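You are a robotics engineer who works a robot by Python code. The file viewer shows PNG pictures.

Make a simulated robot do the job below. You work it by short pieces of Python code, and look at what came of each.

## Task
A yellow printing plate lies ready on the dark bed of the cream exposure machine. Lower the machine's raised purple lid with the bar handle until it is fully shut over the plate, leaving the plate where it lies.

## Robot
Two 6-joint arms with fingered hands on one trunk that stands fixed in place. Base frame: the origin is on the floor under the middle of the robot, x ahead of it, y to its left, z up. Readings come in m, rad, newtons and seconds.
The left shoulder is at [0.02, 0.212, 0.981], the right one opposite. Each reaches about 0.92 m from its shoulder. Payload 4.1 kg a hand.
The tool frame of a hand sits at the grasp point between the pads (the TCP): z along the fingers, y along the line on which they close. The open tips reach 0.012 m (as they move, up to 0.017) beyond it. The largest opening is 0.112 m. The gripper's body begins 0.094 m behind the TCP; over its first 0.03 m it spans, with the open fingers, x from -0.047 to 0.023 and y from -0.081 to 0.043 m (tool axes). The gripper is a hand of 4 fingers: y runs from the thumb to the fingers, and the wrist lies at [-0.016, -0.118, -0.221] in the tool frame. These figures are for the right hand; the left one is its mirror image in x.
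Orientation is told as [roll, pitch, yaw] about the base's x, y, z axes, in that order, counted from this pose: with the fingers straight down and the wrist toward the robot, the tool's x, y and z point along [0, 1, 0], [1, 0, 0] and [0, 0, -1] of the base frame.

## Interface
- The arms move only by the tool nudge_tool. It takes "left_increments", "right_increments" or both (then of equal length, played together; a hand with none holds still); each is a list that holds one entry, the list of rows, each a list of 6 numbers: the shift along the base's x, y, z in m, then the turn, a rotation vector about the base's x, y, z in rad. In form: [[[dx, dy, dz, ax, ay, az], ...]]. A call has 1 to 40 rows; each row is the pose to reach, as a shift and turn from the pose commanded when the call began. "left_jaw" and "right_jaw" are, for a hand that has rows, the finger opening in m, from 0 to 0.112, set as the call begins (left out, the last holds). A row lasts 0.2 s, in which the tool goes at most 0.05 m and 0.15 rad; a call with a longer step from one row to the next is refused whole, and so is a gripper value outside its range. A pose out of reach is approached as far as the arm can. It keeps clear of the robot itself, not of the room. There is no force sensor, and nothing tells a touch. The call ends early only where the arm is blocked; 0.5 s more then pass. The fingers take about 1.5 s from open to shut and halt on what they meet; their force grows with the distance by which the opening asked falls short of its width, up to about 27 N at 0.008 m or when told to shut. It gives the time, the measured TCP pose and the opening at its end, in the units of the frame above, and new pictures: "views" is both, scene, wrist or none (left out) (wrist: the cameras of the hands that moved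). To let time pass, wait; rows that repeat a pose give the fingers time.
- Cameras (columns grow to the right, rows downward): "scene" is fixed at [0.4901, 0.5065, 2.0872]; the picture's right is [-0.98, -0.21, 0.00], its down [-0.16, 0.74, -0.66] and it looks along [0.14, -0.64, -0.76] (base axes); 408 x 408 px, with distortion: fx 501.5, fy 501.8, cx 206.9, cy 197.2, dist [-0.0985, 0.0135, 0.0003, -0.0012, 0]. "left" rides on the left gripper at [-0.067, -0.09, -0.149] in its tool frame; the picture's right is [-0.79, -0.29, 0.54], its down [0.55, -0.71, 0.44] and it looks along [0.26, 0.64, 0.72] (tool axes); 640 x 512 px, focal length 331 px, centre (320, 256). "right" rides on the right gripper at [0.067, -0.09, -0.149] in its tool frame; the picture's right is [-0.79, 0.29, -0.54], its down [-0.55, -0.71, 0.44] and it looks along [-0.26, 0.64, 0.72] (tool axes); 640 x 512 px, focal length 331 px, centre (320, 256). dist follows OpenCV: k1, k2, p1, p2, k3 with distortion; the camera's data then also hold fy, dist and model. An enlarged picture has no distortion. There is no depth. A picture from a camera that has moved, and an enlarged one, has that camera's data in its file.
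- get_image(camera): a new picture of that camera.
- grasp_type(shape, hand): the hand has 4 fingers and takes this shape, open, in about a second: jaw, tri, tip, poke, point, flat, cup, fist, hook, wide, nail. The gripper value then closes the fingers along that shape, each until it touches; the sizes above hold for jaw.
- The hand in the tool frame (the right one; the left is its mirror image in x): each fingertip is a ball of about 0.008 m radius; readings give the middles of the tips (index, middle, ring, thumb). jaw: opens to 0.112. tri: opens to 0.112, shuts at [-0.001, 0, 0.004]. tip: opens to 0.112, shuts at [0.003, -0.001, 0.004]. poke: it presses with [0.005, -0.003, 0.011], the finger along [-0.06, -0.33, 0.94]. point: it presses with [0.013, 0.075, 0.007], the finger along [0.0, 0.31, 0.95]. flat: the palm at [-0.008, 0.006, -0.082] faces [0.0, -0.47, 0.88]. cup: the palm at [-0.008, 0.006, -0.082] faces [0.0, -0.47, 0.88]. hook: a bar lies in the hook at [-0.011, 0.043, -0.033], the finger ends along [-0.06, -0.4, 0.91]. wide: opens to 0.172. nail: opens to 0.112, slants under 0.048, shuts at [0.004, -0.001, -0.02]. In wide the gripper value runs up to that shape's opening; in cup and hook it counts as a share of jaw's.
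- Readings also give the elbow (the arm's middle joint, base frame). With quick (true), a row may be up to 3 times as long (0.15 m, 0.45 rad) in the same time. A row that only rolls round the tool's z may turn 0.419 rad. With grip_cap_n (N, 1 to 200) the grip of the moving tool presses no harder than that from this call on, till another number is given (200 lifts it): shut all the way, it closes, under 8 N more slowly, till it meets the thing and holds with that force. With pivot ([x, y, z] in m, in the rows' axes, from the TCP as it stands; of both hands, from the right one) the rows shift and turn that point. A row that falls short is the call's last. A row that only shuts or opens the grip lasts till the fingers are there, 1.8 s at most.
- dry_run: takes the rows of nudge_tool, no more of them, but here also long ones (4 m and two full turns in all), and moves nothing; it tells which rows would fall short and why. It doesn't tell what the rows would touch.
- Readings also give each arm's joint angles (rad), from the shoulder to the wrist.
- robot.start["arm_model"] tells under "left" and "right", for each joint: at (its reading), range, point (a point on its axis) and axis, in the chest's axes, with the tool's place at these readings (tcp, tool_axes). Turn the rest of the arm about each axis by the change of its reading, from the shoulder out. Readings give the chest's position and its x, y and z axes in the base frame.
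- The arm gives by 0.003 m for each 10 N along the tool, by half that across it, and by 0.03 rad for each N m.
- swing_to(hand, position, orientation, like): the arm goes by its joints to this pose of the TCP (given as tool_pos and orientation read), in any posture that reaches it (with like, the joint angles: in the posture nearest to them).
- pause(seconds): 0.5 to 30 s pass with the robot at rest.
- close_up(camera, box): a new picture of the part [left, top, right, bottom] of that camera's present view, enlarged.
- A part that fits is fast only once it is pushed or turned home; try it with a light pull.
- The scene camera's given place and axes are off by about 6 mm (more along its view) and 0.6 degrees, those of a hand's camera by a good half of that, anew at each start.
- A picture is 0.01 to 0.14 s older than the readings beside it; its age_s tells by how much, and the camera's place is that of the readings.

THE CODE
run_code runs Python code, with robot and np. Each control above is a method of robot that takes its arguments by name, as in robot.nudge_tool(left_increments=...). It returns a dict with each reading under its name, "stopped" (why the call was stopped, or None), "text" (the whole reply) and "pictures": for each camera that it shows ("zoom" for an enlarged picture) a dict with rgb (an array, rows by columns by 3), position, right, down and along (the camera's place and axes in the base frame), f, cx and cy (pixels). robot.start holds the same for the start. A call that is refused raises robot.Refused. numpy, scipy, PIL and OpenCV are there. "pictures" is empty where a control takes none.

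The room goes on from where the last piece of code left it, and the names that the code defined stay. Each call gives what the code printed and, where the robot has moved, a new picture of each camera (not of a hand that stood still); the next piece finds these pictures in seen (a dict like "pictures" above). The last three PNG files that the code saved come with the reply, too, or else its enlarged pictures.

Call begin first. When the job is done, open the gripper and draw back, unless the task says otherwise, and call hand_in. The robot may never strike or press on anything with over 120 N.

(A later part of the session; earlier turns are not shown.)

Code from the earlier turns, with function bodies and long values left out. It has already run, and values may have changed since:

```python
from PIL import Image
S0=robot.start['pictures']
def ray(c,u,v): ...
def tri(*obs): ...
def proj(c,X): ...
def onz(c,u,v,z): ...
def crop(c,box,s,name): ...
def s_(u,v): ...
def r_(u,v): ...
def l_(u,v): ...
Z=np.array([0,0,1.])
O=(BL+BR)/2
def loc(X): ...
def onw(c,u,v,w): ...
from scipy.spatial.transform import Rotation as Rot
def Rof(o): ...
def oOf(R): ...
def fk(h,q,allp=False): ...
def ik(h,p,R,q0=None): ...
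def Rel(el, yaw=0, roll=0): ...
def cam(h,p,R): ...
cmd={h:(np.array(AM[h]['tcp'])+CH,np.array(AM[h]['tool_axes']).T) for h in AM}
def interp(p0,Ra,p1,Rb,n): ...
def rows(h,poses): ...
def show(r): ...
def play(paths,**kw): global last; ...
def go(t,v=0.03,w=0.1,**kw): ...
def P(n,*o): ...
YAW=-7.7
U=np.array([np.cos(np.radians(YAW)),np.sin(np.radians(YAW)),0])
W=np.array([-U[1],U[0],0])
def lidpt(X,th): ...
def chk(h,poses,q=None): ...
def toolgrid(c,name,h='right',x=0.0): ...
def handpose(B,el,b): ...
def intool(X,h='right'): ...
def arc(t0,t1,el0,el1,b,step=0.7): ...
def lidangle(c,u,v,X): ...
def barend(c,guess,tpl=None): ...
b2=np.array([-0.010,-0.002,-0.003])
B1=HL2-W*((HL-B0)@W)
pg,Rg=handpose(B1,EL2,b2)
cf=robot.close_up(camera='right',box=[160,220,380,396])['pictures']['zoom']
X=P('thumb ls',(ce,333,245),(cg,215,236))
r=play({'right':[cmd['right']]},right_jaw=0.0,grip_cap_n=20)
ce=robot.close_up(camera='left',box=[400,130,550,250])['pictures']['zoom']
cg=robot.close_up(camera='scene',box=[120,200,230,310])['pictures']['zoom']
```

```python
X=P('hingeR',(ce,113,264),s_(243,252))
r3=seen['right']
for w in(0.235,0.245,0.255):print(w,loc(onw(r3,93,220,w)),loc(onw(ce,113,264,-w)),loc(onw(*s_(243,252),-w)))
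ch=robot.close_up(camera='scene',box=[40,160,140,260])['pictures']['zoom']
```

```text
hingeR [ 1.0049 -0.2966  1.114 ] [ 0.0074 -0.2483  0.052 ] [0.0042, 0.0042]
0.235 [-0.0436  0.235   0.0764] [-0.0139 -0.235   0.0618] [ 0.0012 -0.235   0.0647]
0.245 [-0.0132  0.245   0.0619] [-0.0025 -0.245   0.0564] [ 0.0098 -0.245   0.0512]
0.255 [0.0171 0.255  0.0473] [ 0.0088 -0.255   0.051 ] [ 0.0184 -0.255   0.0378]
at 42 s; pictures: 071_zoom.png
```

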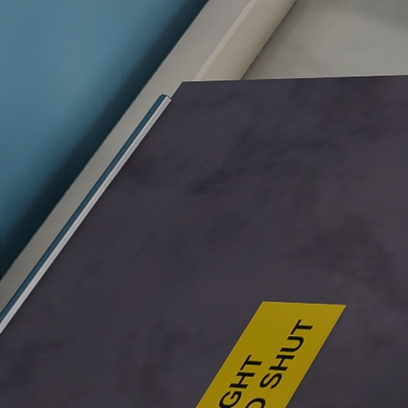

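```python
HG=O+0.009*U+0.050*Z;HG=HG+W*((B1-HG)@W)
def barat(th):return HG+Rot.from_rotvec(W*np.radians(th-22.5)).apply(B1-HG)
def elat(th):return -33-19*th/22.5
def arc2(t0,t1,step):
    n=int(np.ceil(abs(t1-t0)/step))
    return [handpose(barat(t),elat(t),b2) for t in np.linspace(t0,t1,n+1)[1:]]
print(barat(0),loc(barat(0)))
full=arc2(22.5,-1,2);chk('right',full[::3]+full[-1:])
d=robot.dry_run(right_increments=rows('right',full));print(d['text'])
if 'every row is in reach' in d['text']:
    r=play({'right':arc2(22.5,4,0.7)});print(r['right_fingertips'])
    ce=robot.close_up(camera='left',box=[360,220,600,412])['pictures']['zoom']
```

```text
[0.64145004 0.0076959  1.14782046] [-0.3936  0.0045  0.0858]
[0.684 0.012 1.286] [-0.7   0.7   0.    1.11 -1.53  0.89  1.38] 0.0
[0.668 0.014 1.248] [-0.67  0.6   0.    1.46 -1.88  0.89  1.79] 0.0
[0.656 0.016 1.209] [-0.63  0.58  0.    1.68 -2.14  0.98  2.09] 0.0
[0.649 0.017 1.168] [-0.59  0.61  0.    1.83 -2.34  1.12  2.31] 0.0
[0.646 0.017 1.141] [-0.56  0.65  0.    1.91 -2.44  1.23  2.43] 0.0
every row is in reach
right fingertips at the last pose, as now bent (base frame): [[0.656, 0.023, 1.146], [0.653, 0.005, 1.146], [0.648, -0.012, 1.15], [0.642, 0.018, 1.127]]
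t 47.9 stopped None
left [0.4803 0.3401 1.3192] err [ 0.0003  0.0001 -0.0008] [0.    0.004 0.001] open 0.1118 [0.265, 0.456, 0.0, 0.209, 0.695, 1.806, 0.134]
right [0.6531 0.0183 1.1753] err [ 0.0033  0.0016 -0.0003] [0.003 0.002 0.002] open 0.0029 [-0.592, 0.604, 0.0, 1.801, -2.307, 1.084, 2.276]
[[0.0067, 0.0082, 0.0036], [-0.0105, 0.007, 0.0049], [-0.0291, 0.01, 0.0008], [0.0003, -0.0072, 0.0023]]
at 48 s; pictures: scene, right, 074_zoom.png
```

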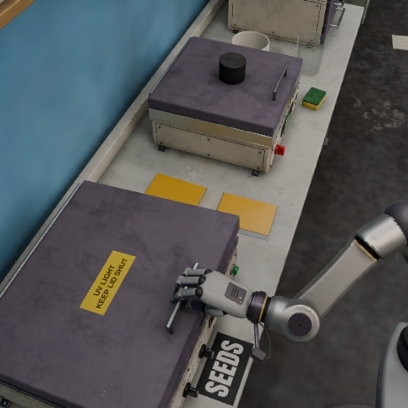

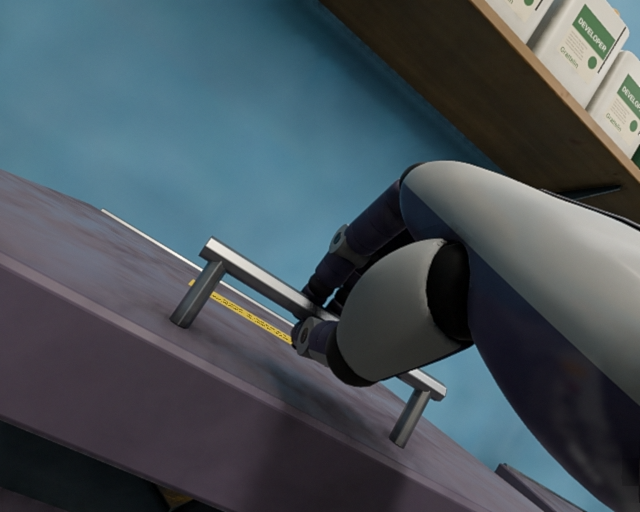

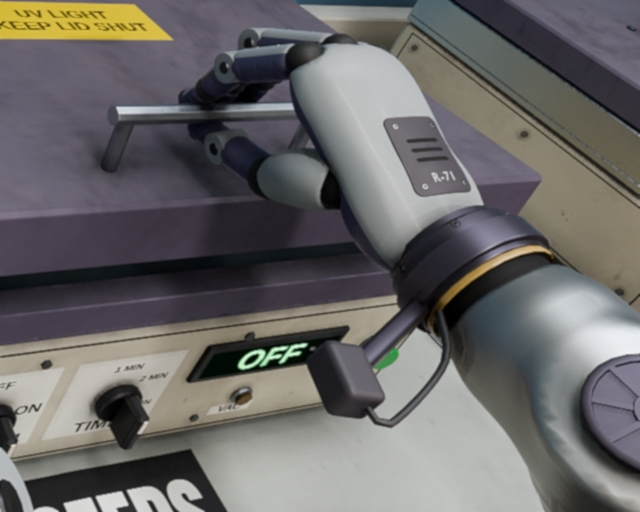

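```python
r=play({'right':arc2(4,0,0.3)});print(r['right_fingertips'])
ce=robot.close_up(camera='left',box=[330,260,570,452])['pictures']['zoom']
cf=robot.close_up(camera='right',box=[0,300,265,512])['pictures']['zoom']
```

```text
t 51.1 stopped None
left [0.4802 0.3401 1.3193] err [ 0.0002  0.0001 -0.0007] [0.    0.004 0.001] open 0.1118 [0.265, 0.456, 0.0, 0.209, 0.695, 1.806, 0.134]
right [0.6494 0.0169 1.1485] err [ 0.003  -0.0002  0.0006] [-0.005 -0.002 -0.   ] open 0.0032 [-0.564, 0.642, 0.0, 1.876, -2.424, 1.196, 2.395]
[[0.0068, 0.0072, 0.0034], [-0.0105, 0.007, 0.0049], [-0.029, 0.0088, 0.0007], [0.0003, -0.0072, 0.0023]]
at 51 s; pictures: scene, right, 077_zoom.png, 078_zoom.png
```

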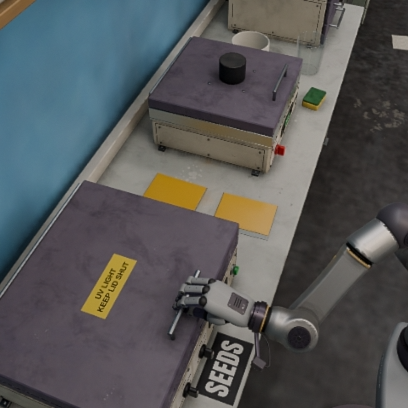

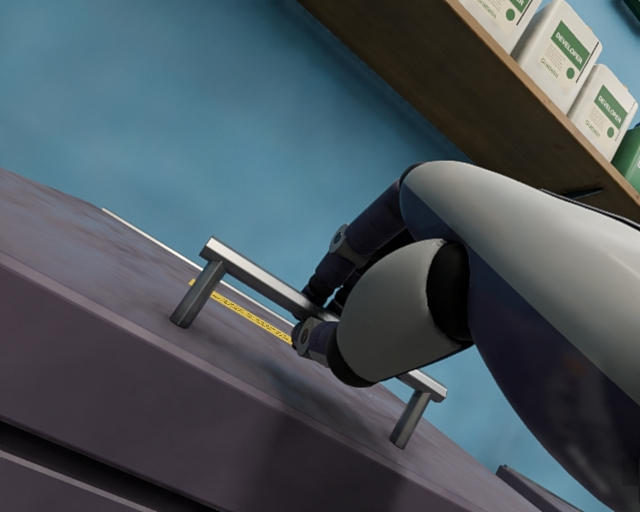

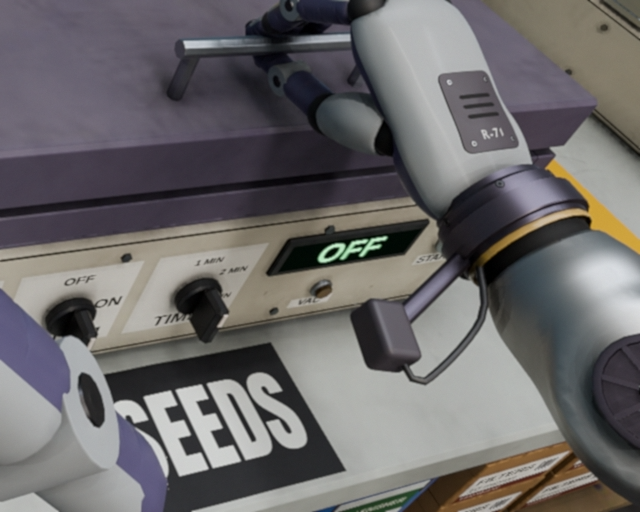

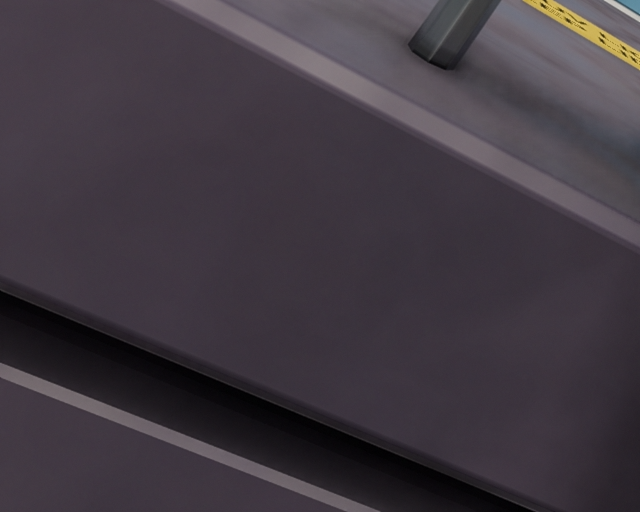

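```python
def onu(c,u,v,uu):
    p,d=ray(c,u,v);return p+d*(uu-(p-O)@U)/(d@U)
for n,(u,v) in dict(top=(320,88),bottom=(200,372),frame=(170,440)).items():print(n,loc(onu(cf,u,v,-0.426)))
def down(dz,n=4):
    p,R=cmd['right'];r=play({'right':interp(p,R,p-dz*Z,R,n)});print(r['right_fingertips']);return r
r=down(0.006)
cf2=robot.close_up(camera='right',box=[0,300,265,512])['pictures']['zoom']
```

```text
top [-0.426   0.0875  0.0504]
bottom [-0.426   0.0782  0.0081]
frame [-0.426   0.0763 -0.0017]
t 52.1 stopped None
left [0.48   0.34   1.3194] err [ 0.      0.     -0.0006] [0.001 0.004 0.001] open 0.1118 [0.265, 0.454, 0.0, 0.209, 0.695, 1.806, 0.134]
right [0.6503 0.0175 1.1429] err [0.0039 0.0004 0.001 ] [-0.003 -0.003  0.002] open 0.0032 [-0.56, 0.649, 0.0, 1.885, -2.433, 1.21, 2.407]
[[0.0068, 0.0072, 0.0034], [-0.0105, 0.007, 0.0049], [-0.029, 0.0088, 0.0007], [0.0003, -0.0072, 0.0023]]
at 52 s; pictures: scene, right, 081_zoom.png
```

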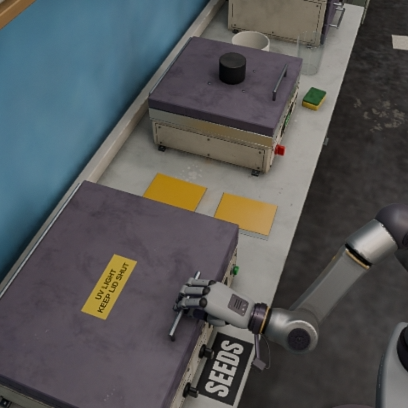

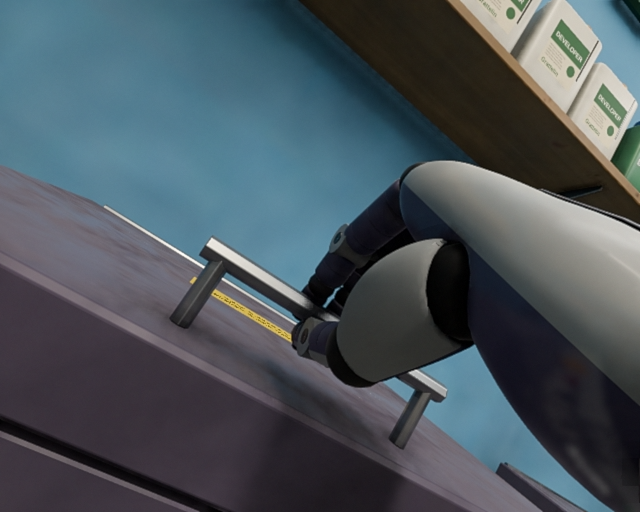

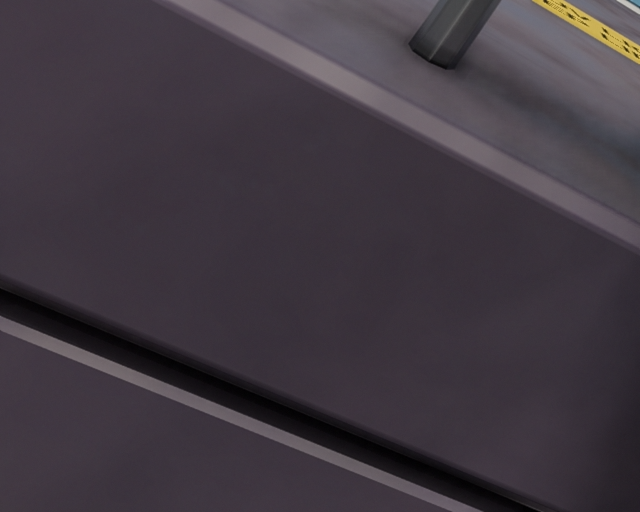

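```python
p,R=cmd['right'];r=play({'right':interp(p,R,p-0.006*Z+0.001*U,R,5)});print(r['right_fingertips'])
cf3=robot.close_up(camera='right',box=[0,300,265,512])['pictures']['zoom']
ce=robot.close_up(camera='left',box=[330,260,570,452])['pictures']['zoom']
```

```text
t 53.6 stopped None
left [0.4801 0.3401 1.3193] err [ 0.0001  0.0001 -0.0007] [-0.001  0.004  0.001] open 0.1118 [0.265, 0.454, 0.0, 0.209, 0.695, 1.806, 0.134]
right [0.6508 0.0164 1.141 ] err [ 0.0034 -0.0006  0.0051] [-0.002 -0.006  0.003] open 0.0039 [-0.555, 0.653, 0.0, 1.888, -2.442, 1.213, 2.417]
[[0.007, 0.0077, 0.0037], [-0.0114, 0.0067, 0.0026], [-0.0291, 0.0095, -0.001], [-0.0002, -0.005, 0.0008]]
at 54 s; pictures: scene, 084_zoom.png, 085_zoom.png
```

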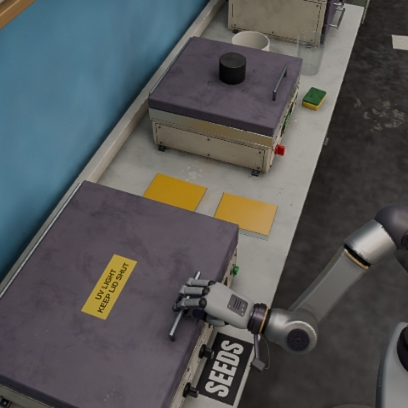

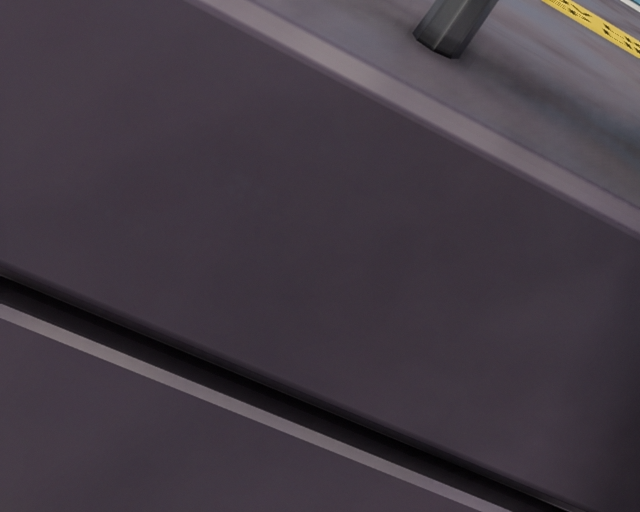

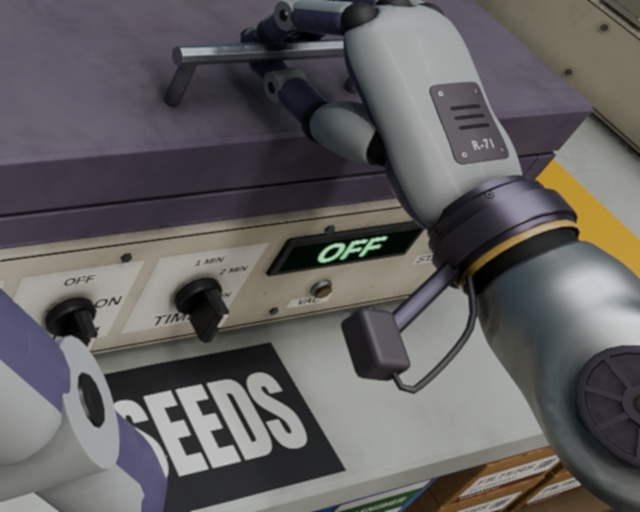

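```python
p,R=cmd['right'];r=play({'right':interp(p,R,p+0.005*Z,R,3)})
r=play({'right':[cmd['right']]},right_jaw=0.038);print(r['right_fingertips'])
p,R=cmd['right'];r=go({'right':(p-0.07*R[:,2],R)},v=0.01)
ce2=robot.close_up(camera='left',box=[330,260,570,452])['pictures']['zoom']
```

```text
t 54.6 stopped None
left [0.4802 0.3401 1.3193] err [ 0.0002  0.0001 -0.0007] [-0.001  0.004  0.001] open 0.1118 [0.265, 0.456, 0.0, 0.209, 0.695, 1.806, 0.134]
right [0.6509 0.0168 1.1413] err [ 0.0035 -0.0002  0.0004] [-0.002  0.     0.004] open 0.0035 [-0.555, 0.651, 0.0, 1.883, -2.436, 1.203, 2.409]
t 56.3 stopped None
left [0.4792 0.3399 1.3199] err [-0.0008 -0.0001 -0.0001] [0.    0.001 0.001] open 0.1118 [0.265, 0.454, 0.0, 0.209, 0.695, 1.806, 0.134]
right [0.6465 0.0167 1.1417] err [-0.0009 -0.0003  0.0008] [-0.002 -0.001 -0.001] open 0.0369 [-0.562, 0.648, 0.0, 1.895, -2.429, 1.215, 2.41]
[[0.0086, 0.0275, 0.0035], [-0.0115, 0.0266, 0.0039], [-0.0313, 0.0278, -0.0005], [0.0008, -0.0243, 0.0026]]
t 58.1 stopped None
left [0.4794 0.3398 1.3198] err [-0.0006 -0.0002 -0.0002] [0.    0.001 0.001] open 0.1118 [0.265, 0.456, 0.0, 0.209, 0.695, 1.806, 0.134]
right [0.5887 0.0246 1.1788] err [-0.0005 -0.0003 -0.0002] [-0.003  0.001 -0.001] open 0.0394 [-0.681, 0.525, 0.0, 2.014, -2.313, 1.258, 2.356]
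at 58 s; pictures: scene, right, 090_zoom.png
```

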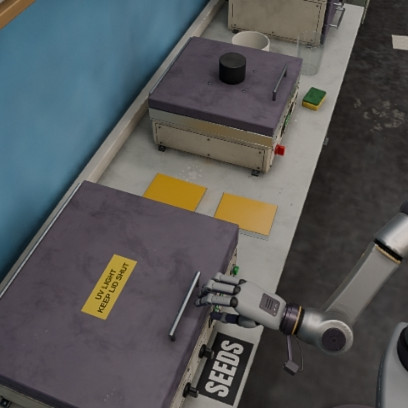

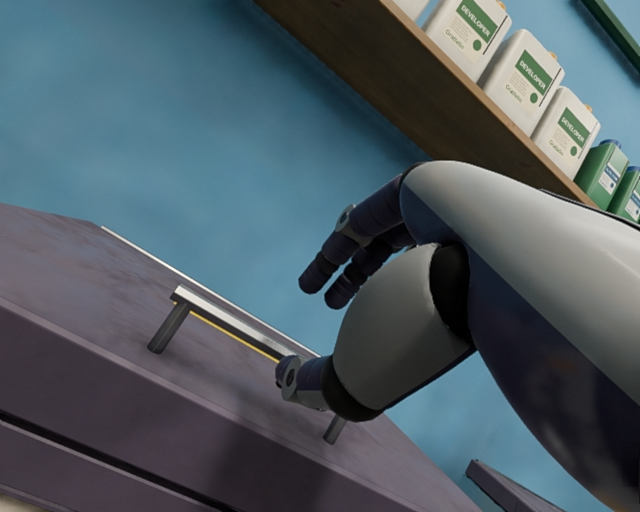

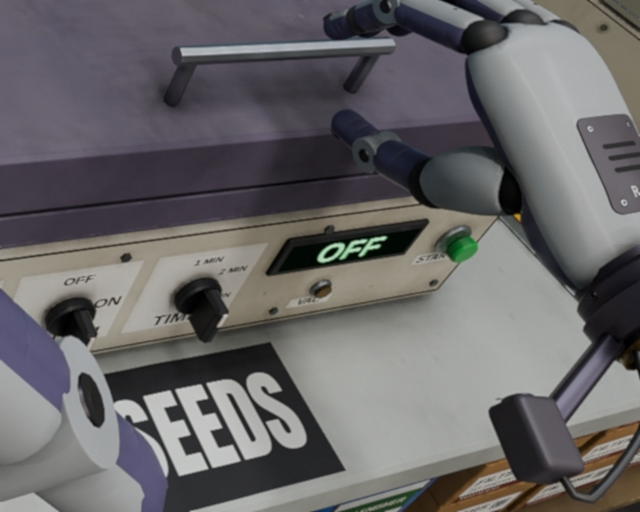

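```python
pL=np.array([0.52,0.46,1.08]);RL=Rel(-45,-35)
pR=np.array([0.48,-0.12,1.22]);RR=Rel(-60,-5)
pathL=interp(*cmd['left'],pL,RL,16);pathR=interp(*cmd['right'],np.array([0.54,0.02,1.21]),Rel(-38,YAW),5)+interp(np.array([0.54,0.02,1.21]),Rel(-38,YAW),pR,RR,11)
chk('left',pathL[3::4]);chk('right',pathR[3::4])
c=cam('left',pL,RL);print(proj(c,O+0.265*W),proj(c,O+0.265*W-0.425*U))
d=robot.dry_run(right_increments=rows('right',pathR),left_increments=rows('left',pathL));print(d['text'])
if 'every row is in reach' in d['text']:
    r=play({'right':pathR,'left':pathL},right_jaw=0.112)
```

```text
[0.49 0.37 1.26] [ 0.38  0.27  0.    0.78  0.75  1.47 -0.41] 0.0
[0.5 0.4 1.2] [ 0.5   0.23  0.    1.03  0.89  1.32 -0.88] 0.0
[0.51 0.43 1.14] [ 0.63  0.27  0.    1.18  1.07  1.26 -1.36] 0.0
[0.52 0.46 1.08] [ 0.74  0.36  0.    1.26  1.24  1.28 -1.83] 0.0
[0.55  0.021 1.204] [-0.78  0.42  0.    2.05 -2.15  1.21  2.25] 0.0
[ 0.524 -0.018  1.213] [-0.78  0.27  0.    2.11 -2.01  1.09  2.11] 0.0
[ 0.502 -0.069  1.216] [-0.75  0.12  0.    2.13 -1.82  0.95  1.9 ] 0.0
[ 0.48 -0.12  1.22] [-0.72 -0.    0.    2.1  -1.55  0.87  1.6 ] 0.0
[332.2547438  256.10582107] [424.83890754 224.7078792 ]
every row is in reach
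left fingertips at the last pose, as now bent (base frame): [[0.552, 0.423, 1.121], [0.566, 0.441, 1.122], [0.577, 0.462, 1.125], [0.484, 0.485, 1.033]]
right fingertips at the last pose, as now bent (base frame): [[0.506, -0.114, 1.23], [0.504, -0.133, 1.23], [0.501, -0.153, 1.233], [0.457, -0.118, 1.203]]
t 61.7 stopped None
left [0.5196 0.462  1.0787] err [-0.0004  0.002  -0.0013] [ 0.003  0.001 -0.004] open 0.1118 [0.747, 0.361, 0.0, 1.258, 1.236, 1.286, -1.827]
right [ 0.4797 -0.1204  1.2193] err [-0.0003 -0.0004 -0.0007] [ 0.003 -0.001 -0.   ] open 0.1073 [-0.724, -0.007, 0.0, 2.103, -1.546, 0.871, 1.604]
at 62 s; pictures: scene, right, left
```

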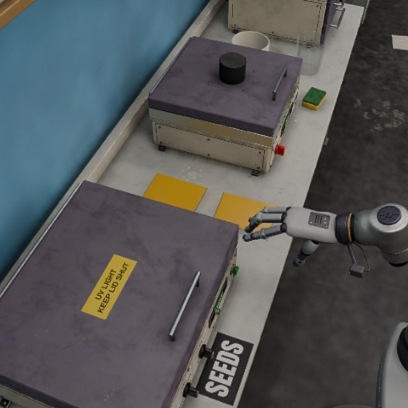

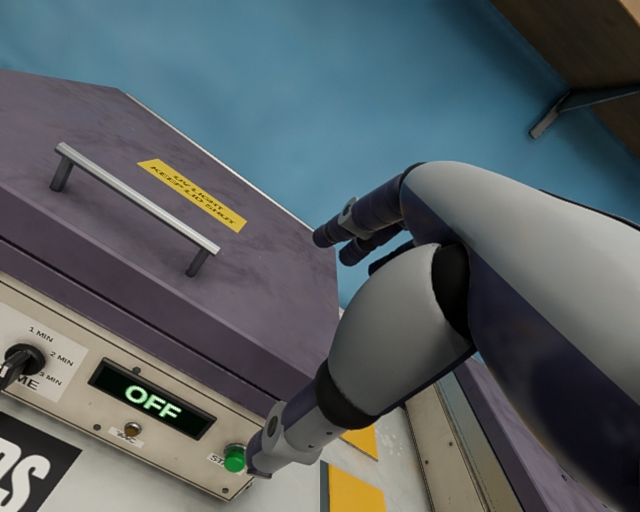

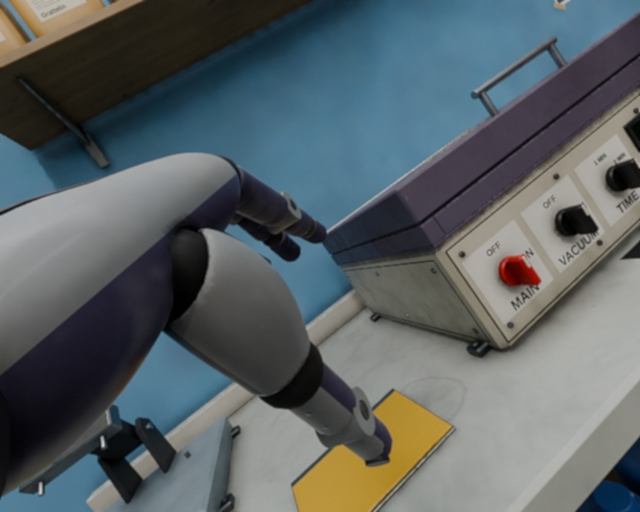

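```python
cs=robot.close_up(camera='left',box=[320,175,460,287])['pictures']['zoom']
```

```text
at 62 s; pictures: 095_zoom.png
```

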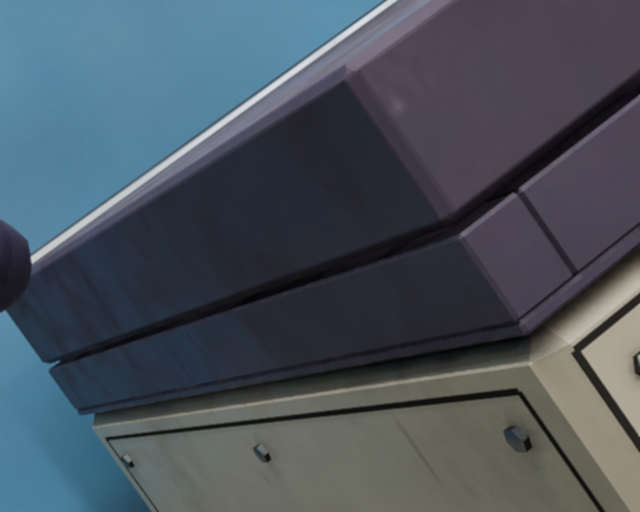

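```python
T={'left':(np.array([0.42,0.30,1.20]),Rel(-75,-10)),'right':(np.array([0.40,-0.21,1.20]),Rel(-75,0))}
paths={h:interp(*cmd[h],*T[h],14) for h in T}
d=robot.dry_run(right_increments=rows('right',paths['right']),left_increments=rows('left',paths['left']));print(d['text'])
if 'every row is in reach' in d['text']:
    r=play(paths)
r=robot.pause(seconds=2)
Image.fromarray(np.hstack([S0['scene']['rgb'],robot.get_image(camera='scene')['pictures']['scene']['rgb']])).resize((1632,816)).save('cmp.png')
```

```text
every row is in reach
left fingertips at the last pose, as now bent (base frame): [[0.479, 0.277, 1.212], [0.484, 0.3, 1.212], [0.487, 0.323, 1.216], [0.36, 0.311, 1.181]]
right fingertips at the last pose, as now bent (base frame): [[0.462, -0.198, 1.212], [0.463, -0.221, 1.212], [0.462, -0.244, 1.215], [0.338, -0.21, 1.181]]
t 65.0 stopped None
left [0.4188 0.3011 1.2002] err [-0.0012  0.0011  0.0002] [ 0.004 -0.001 -0.   ] open 0.1118 [-0.293, -0.248, 0.0, 1.852, -0.468, 0.738, 0.162]
right [ 0.4005 -0.211   1.1993] err [ 0.0005 -0.001  -0.0007] [ 0.001 -0.002 -0.002] open 0.1073 [-0.679, -0.243, 0.0, 2.079, -0.993, 0.908, 0.993]
at 67 s; pictures: scene, right, left, cmp.png
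```

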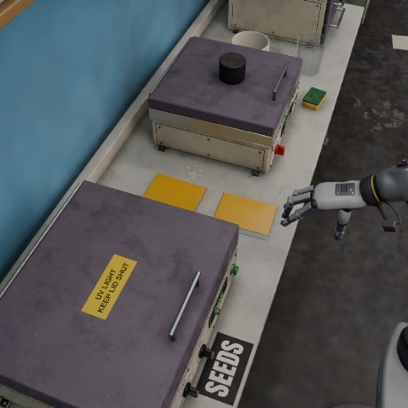

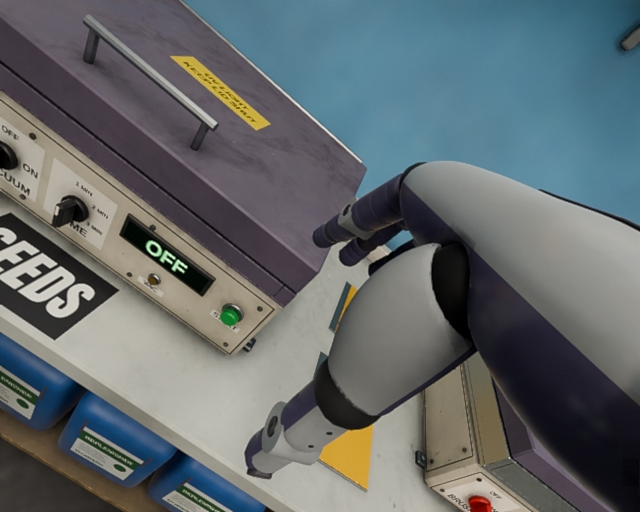

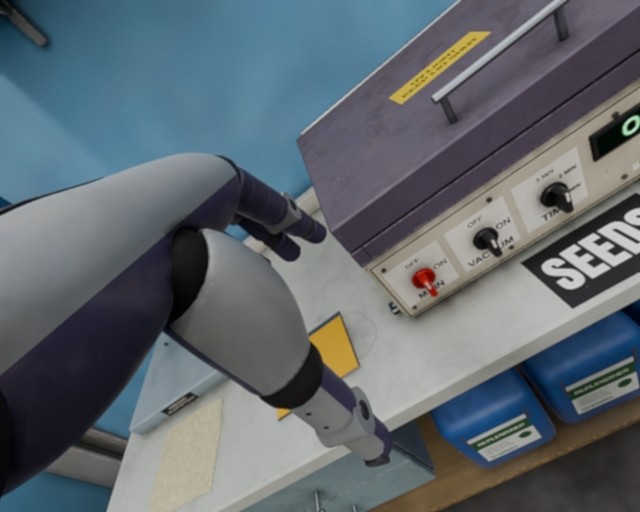

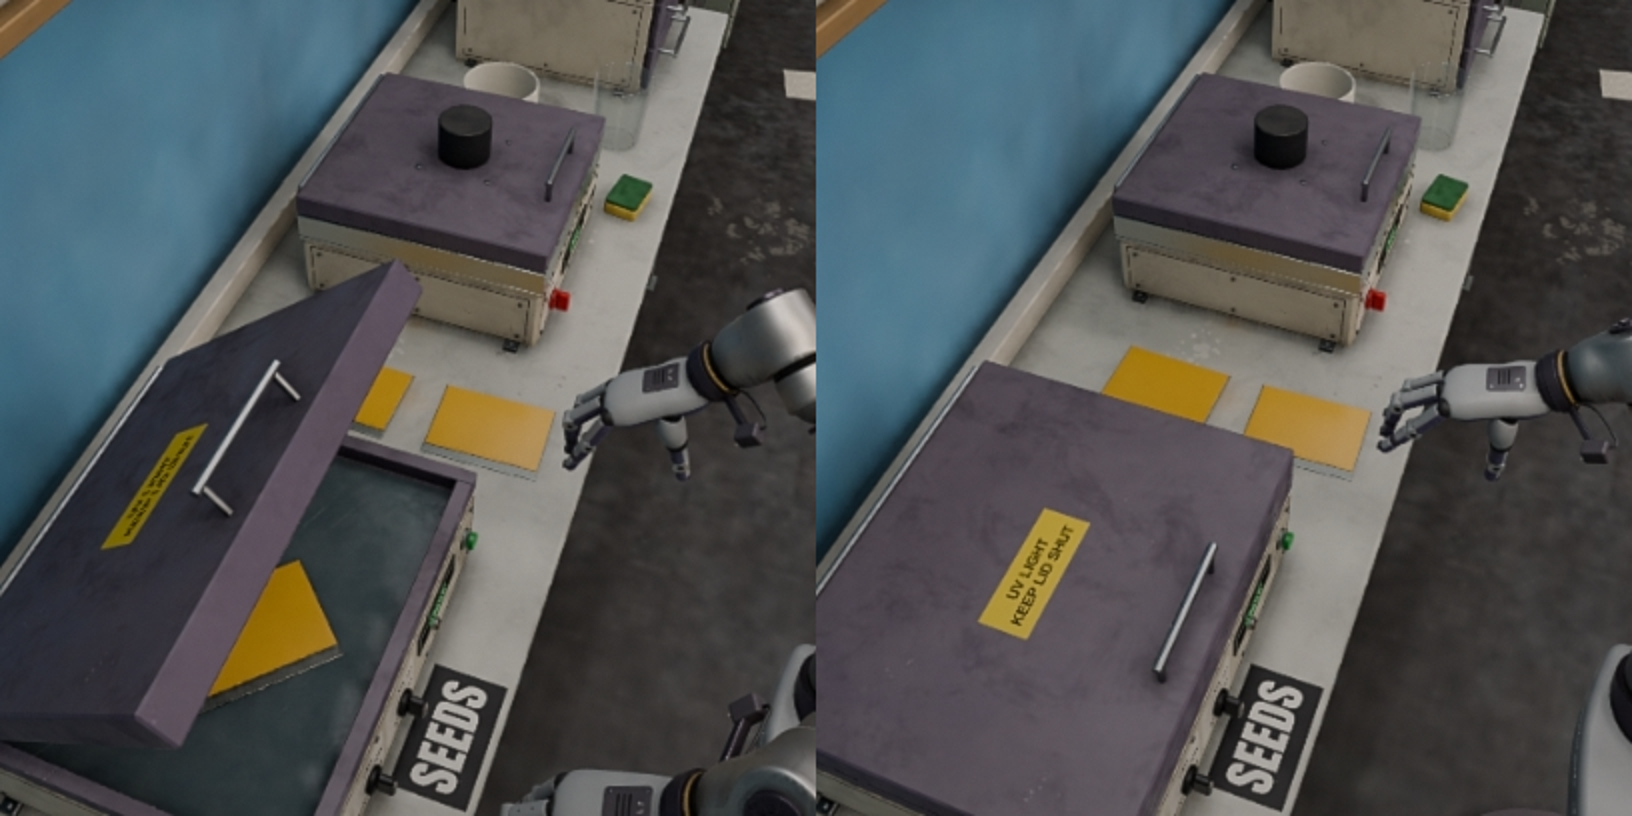

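Request:
hand_in()

```text
Handed in.
```

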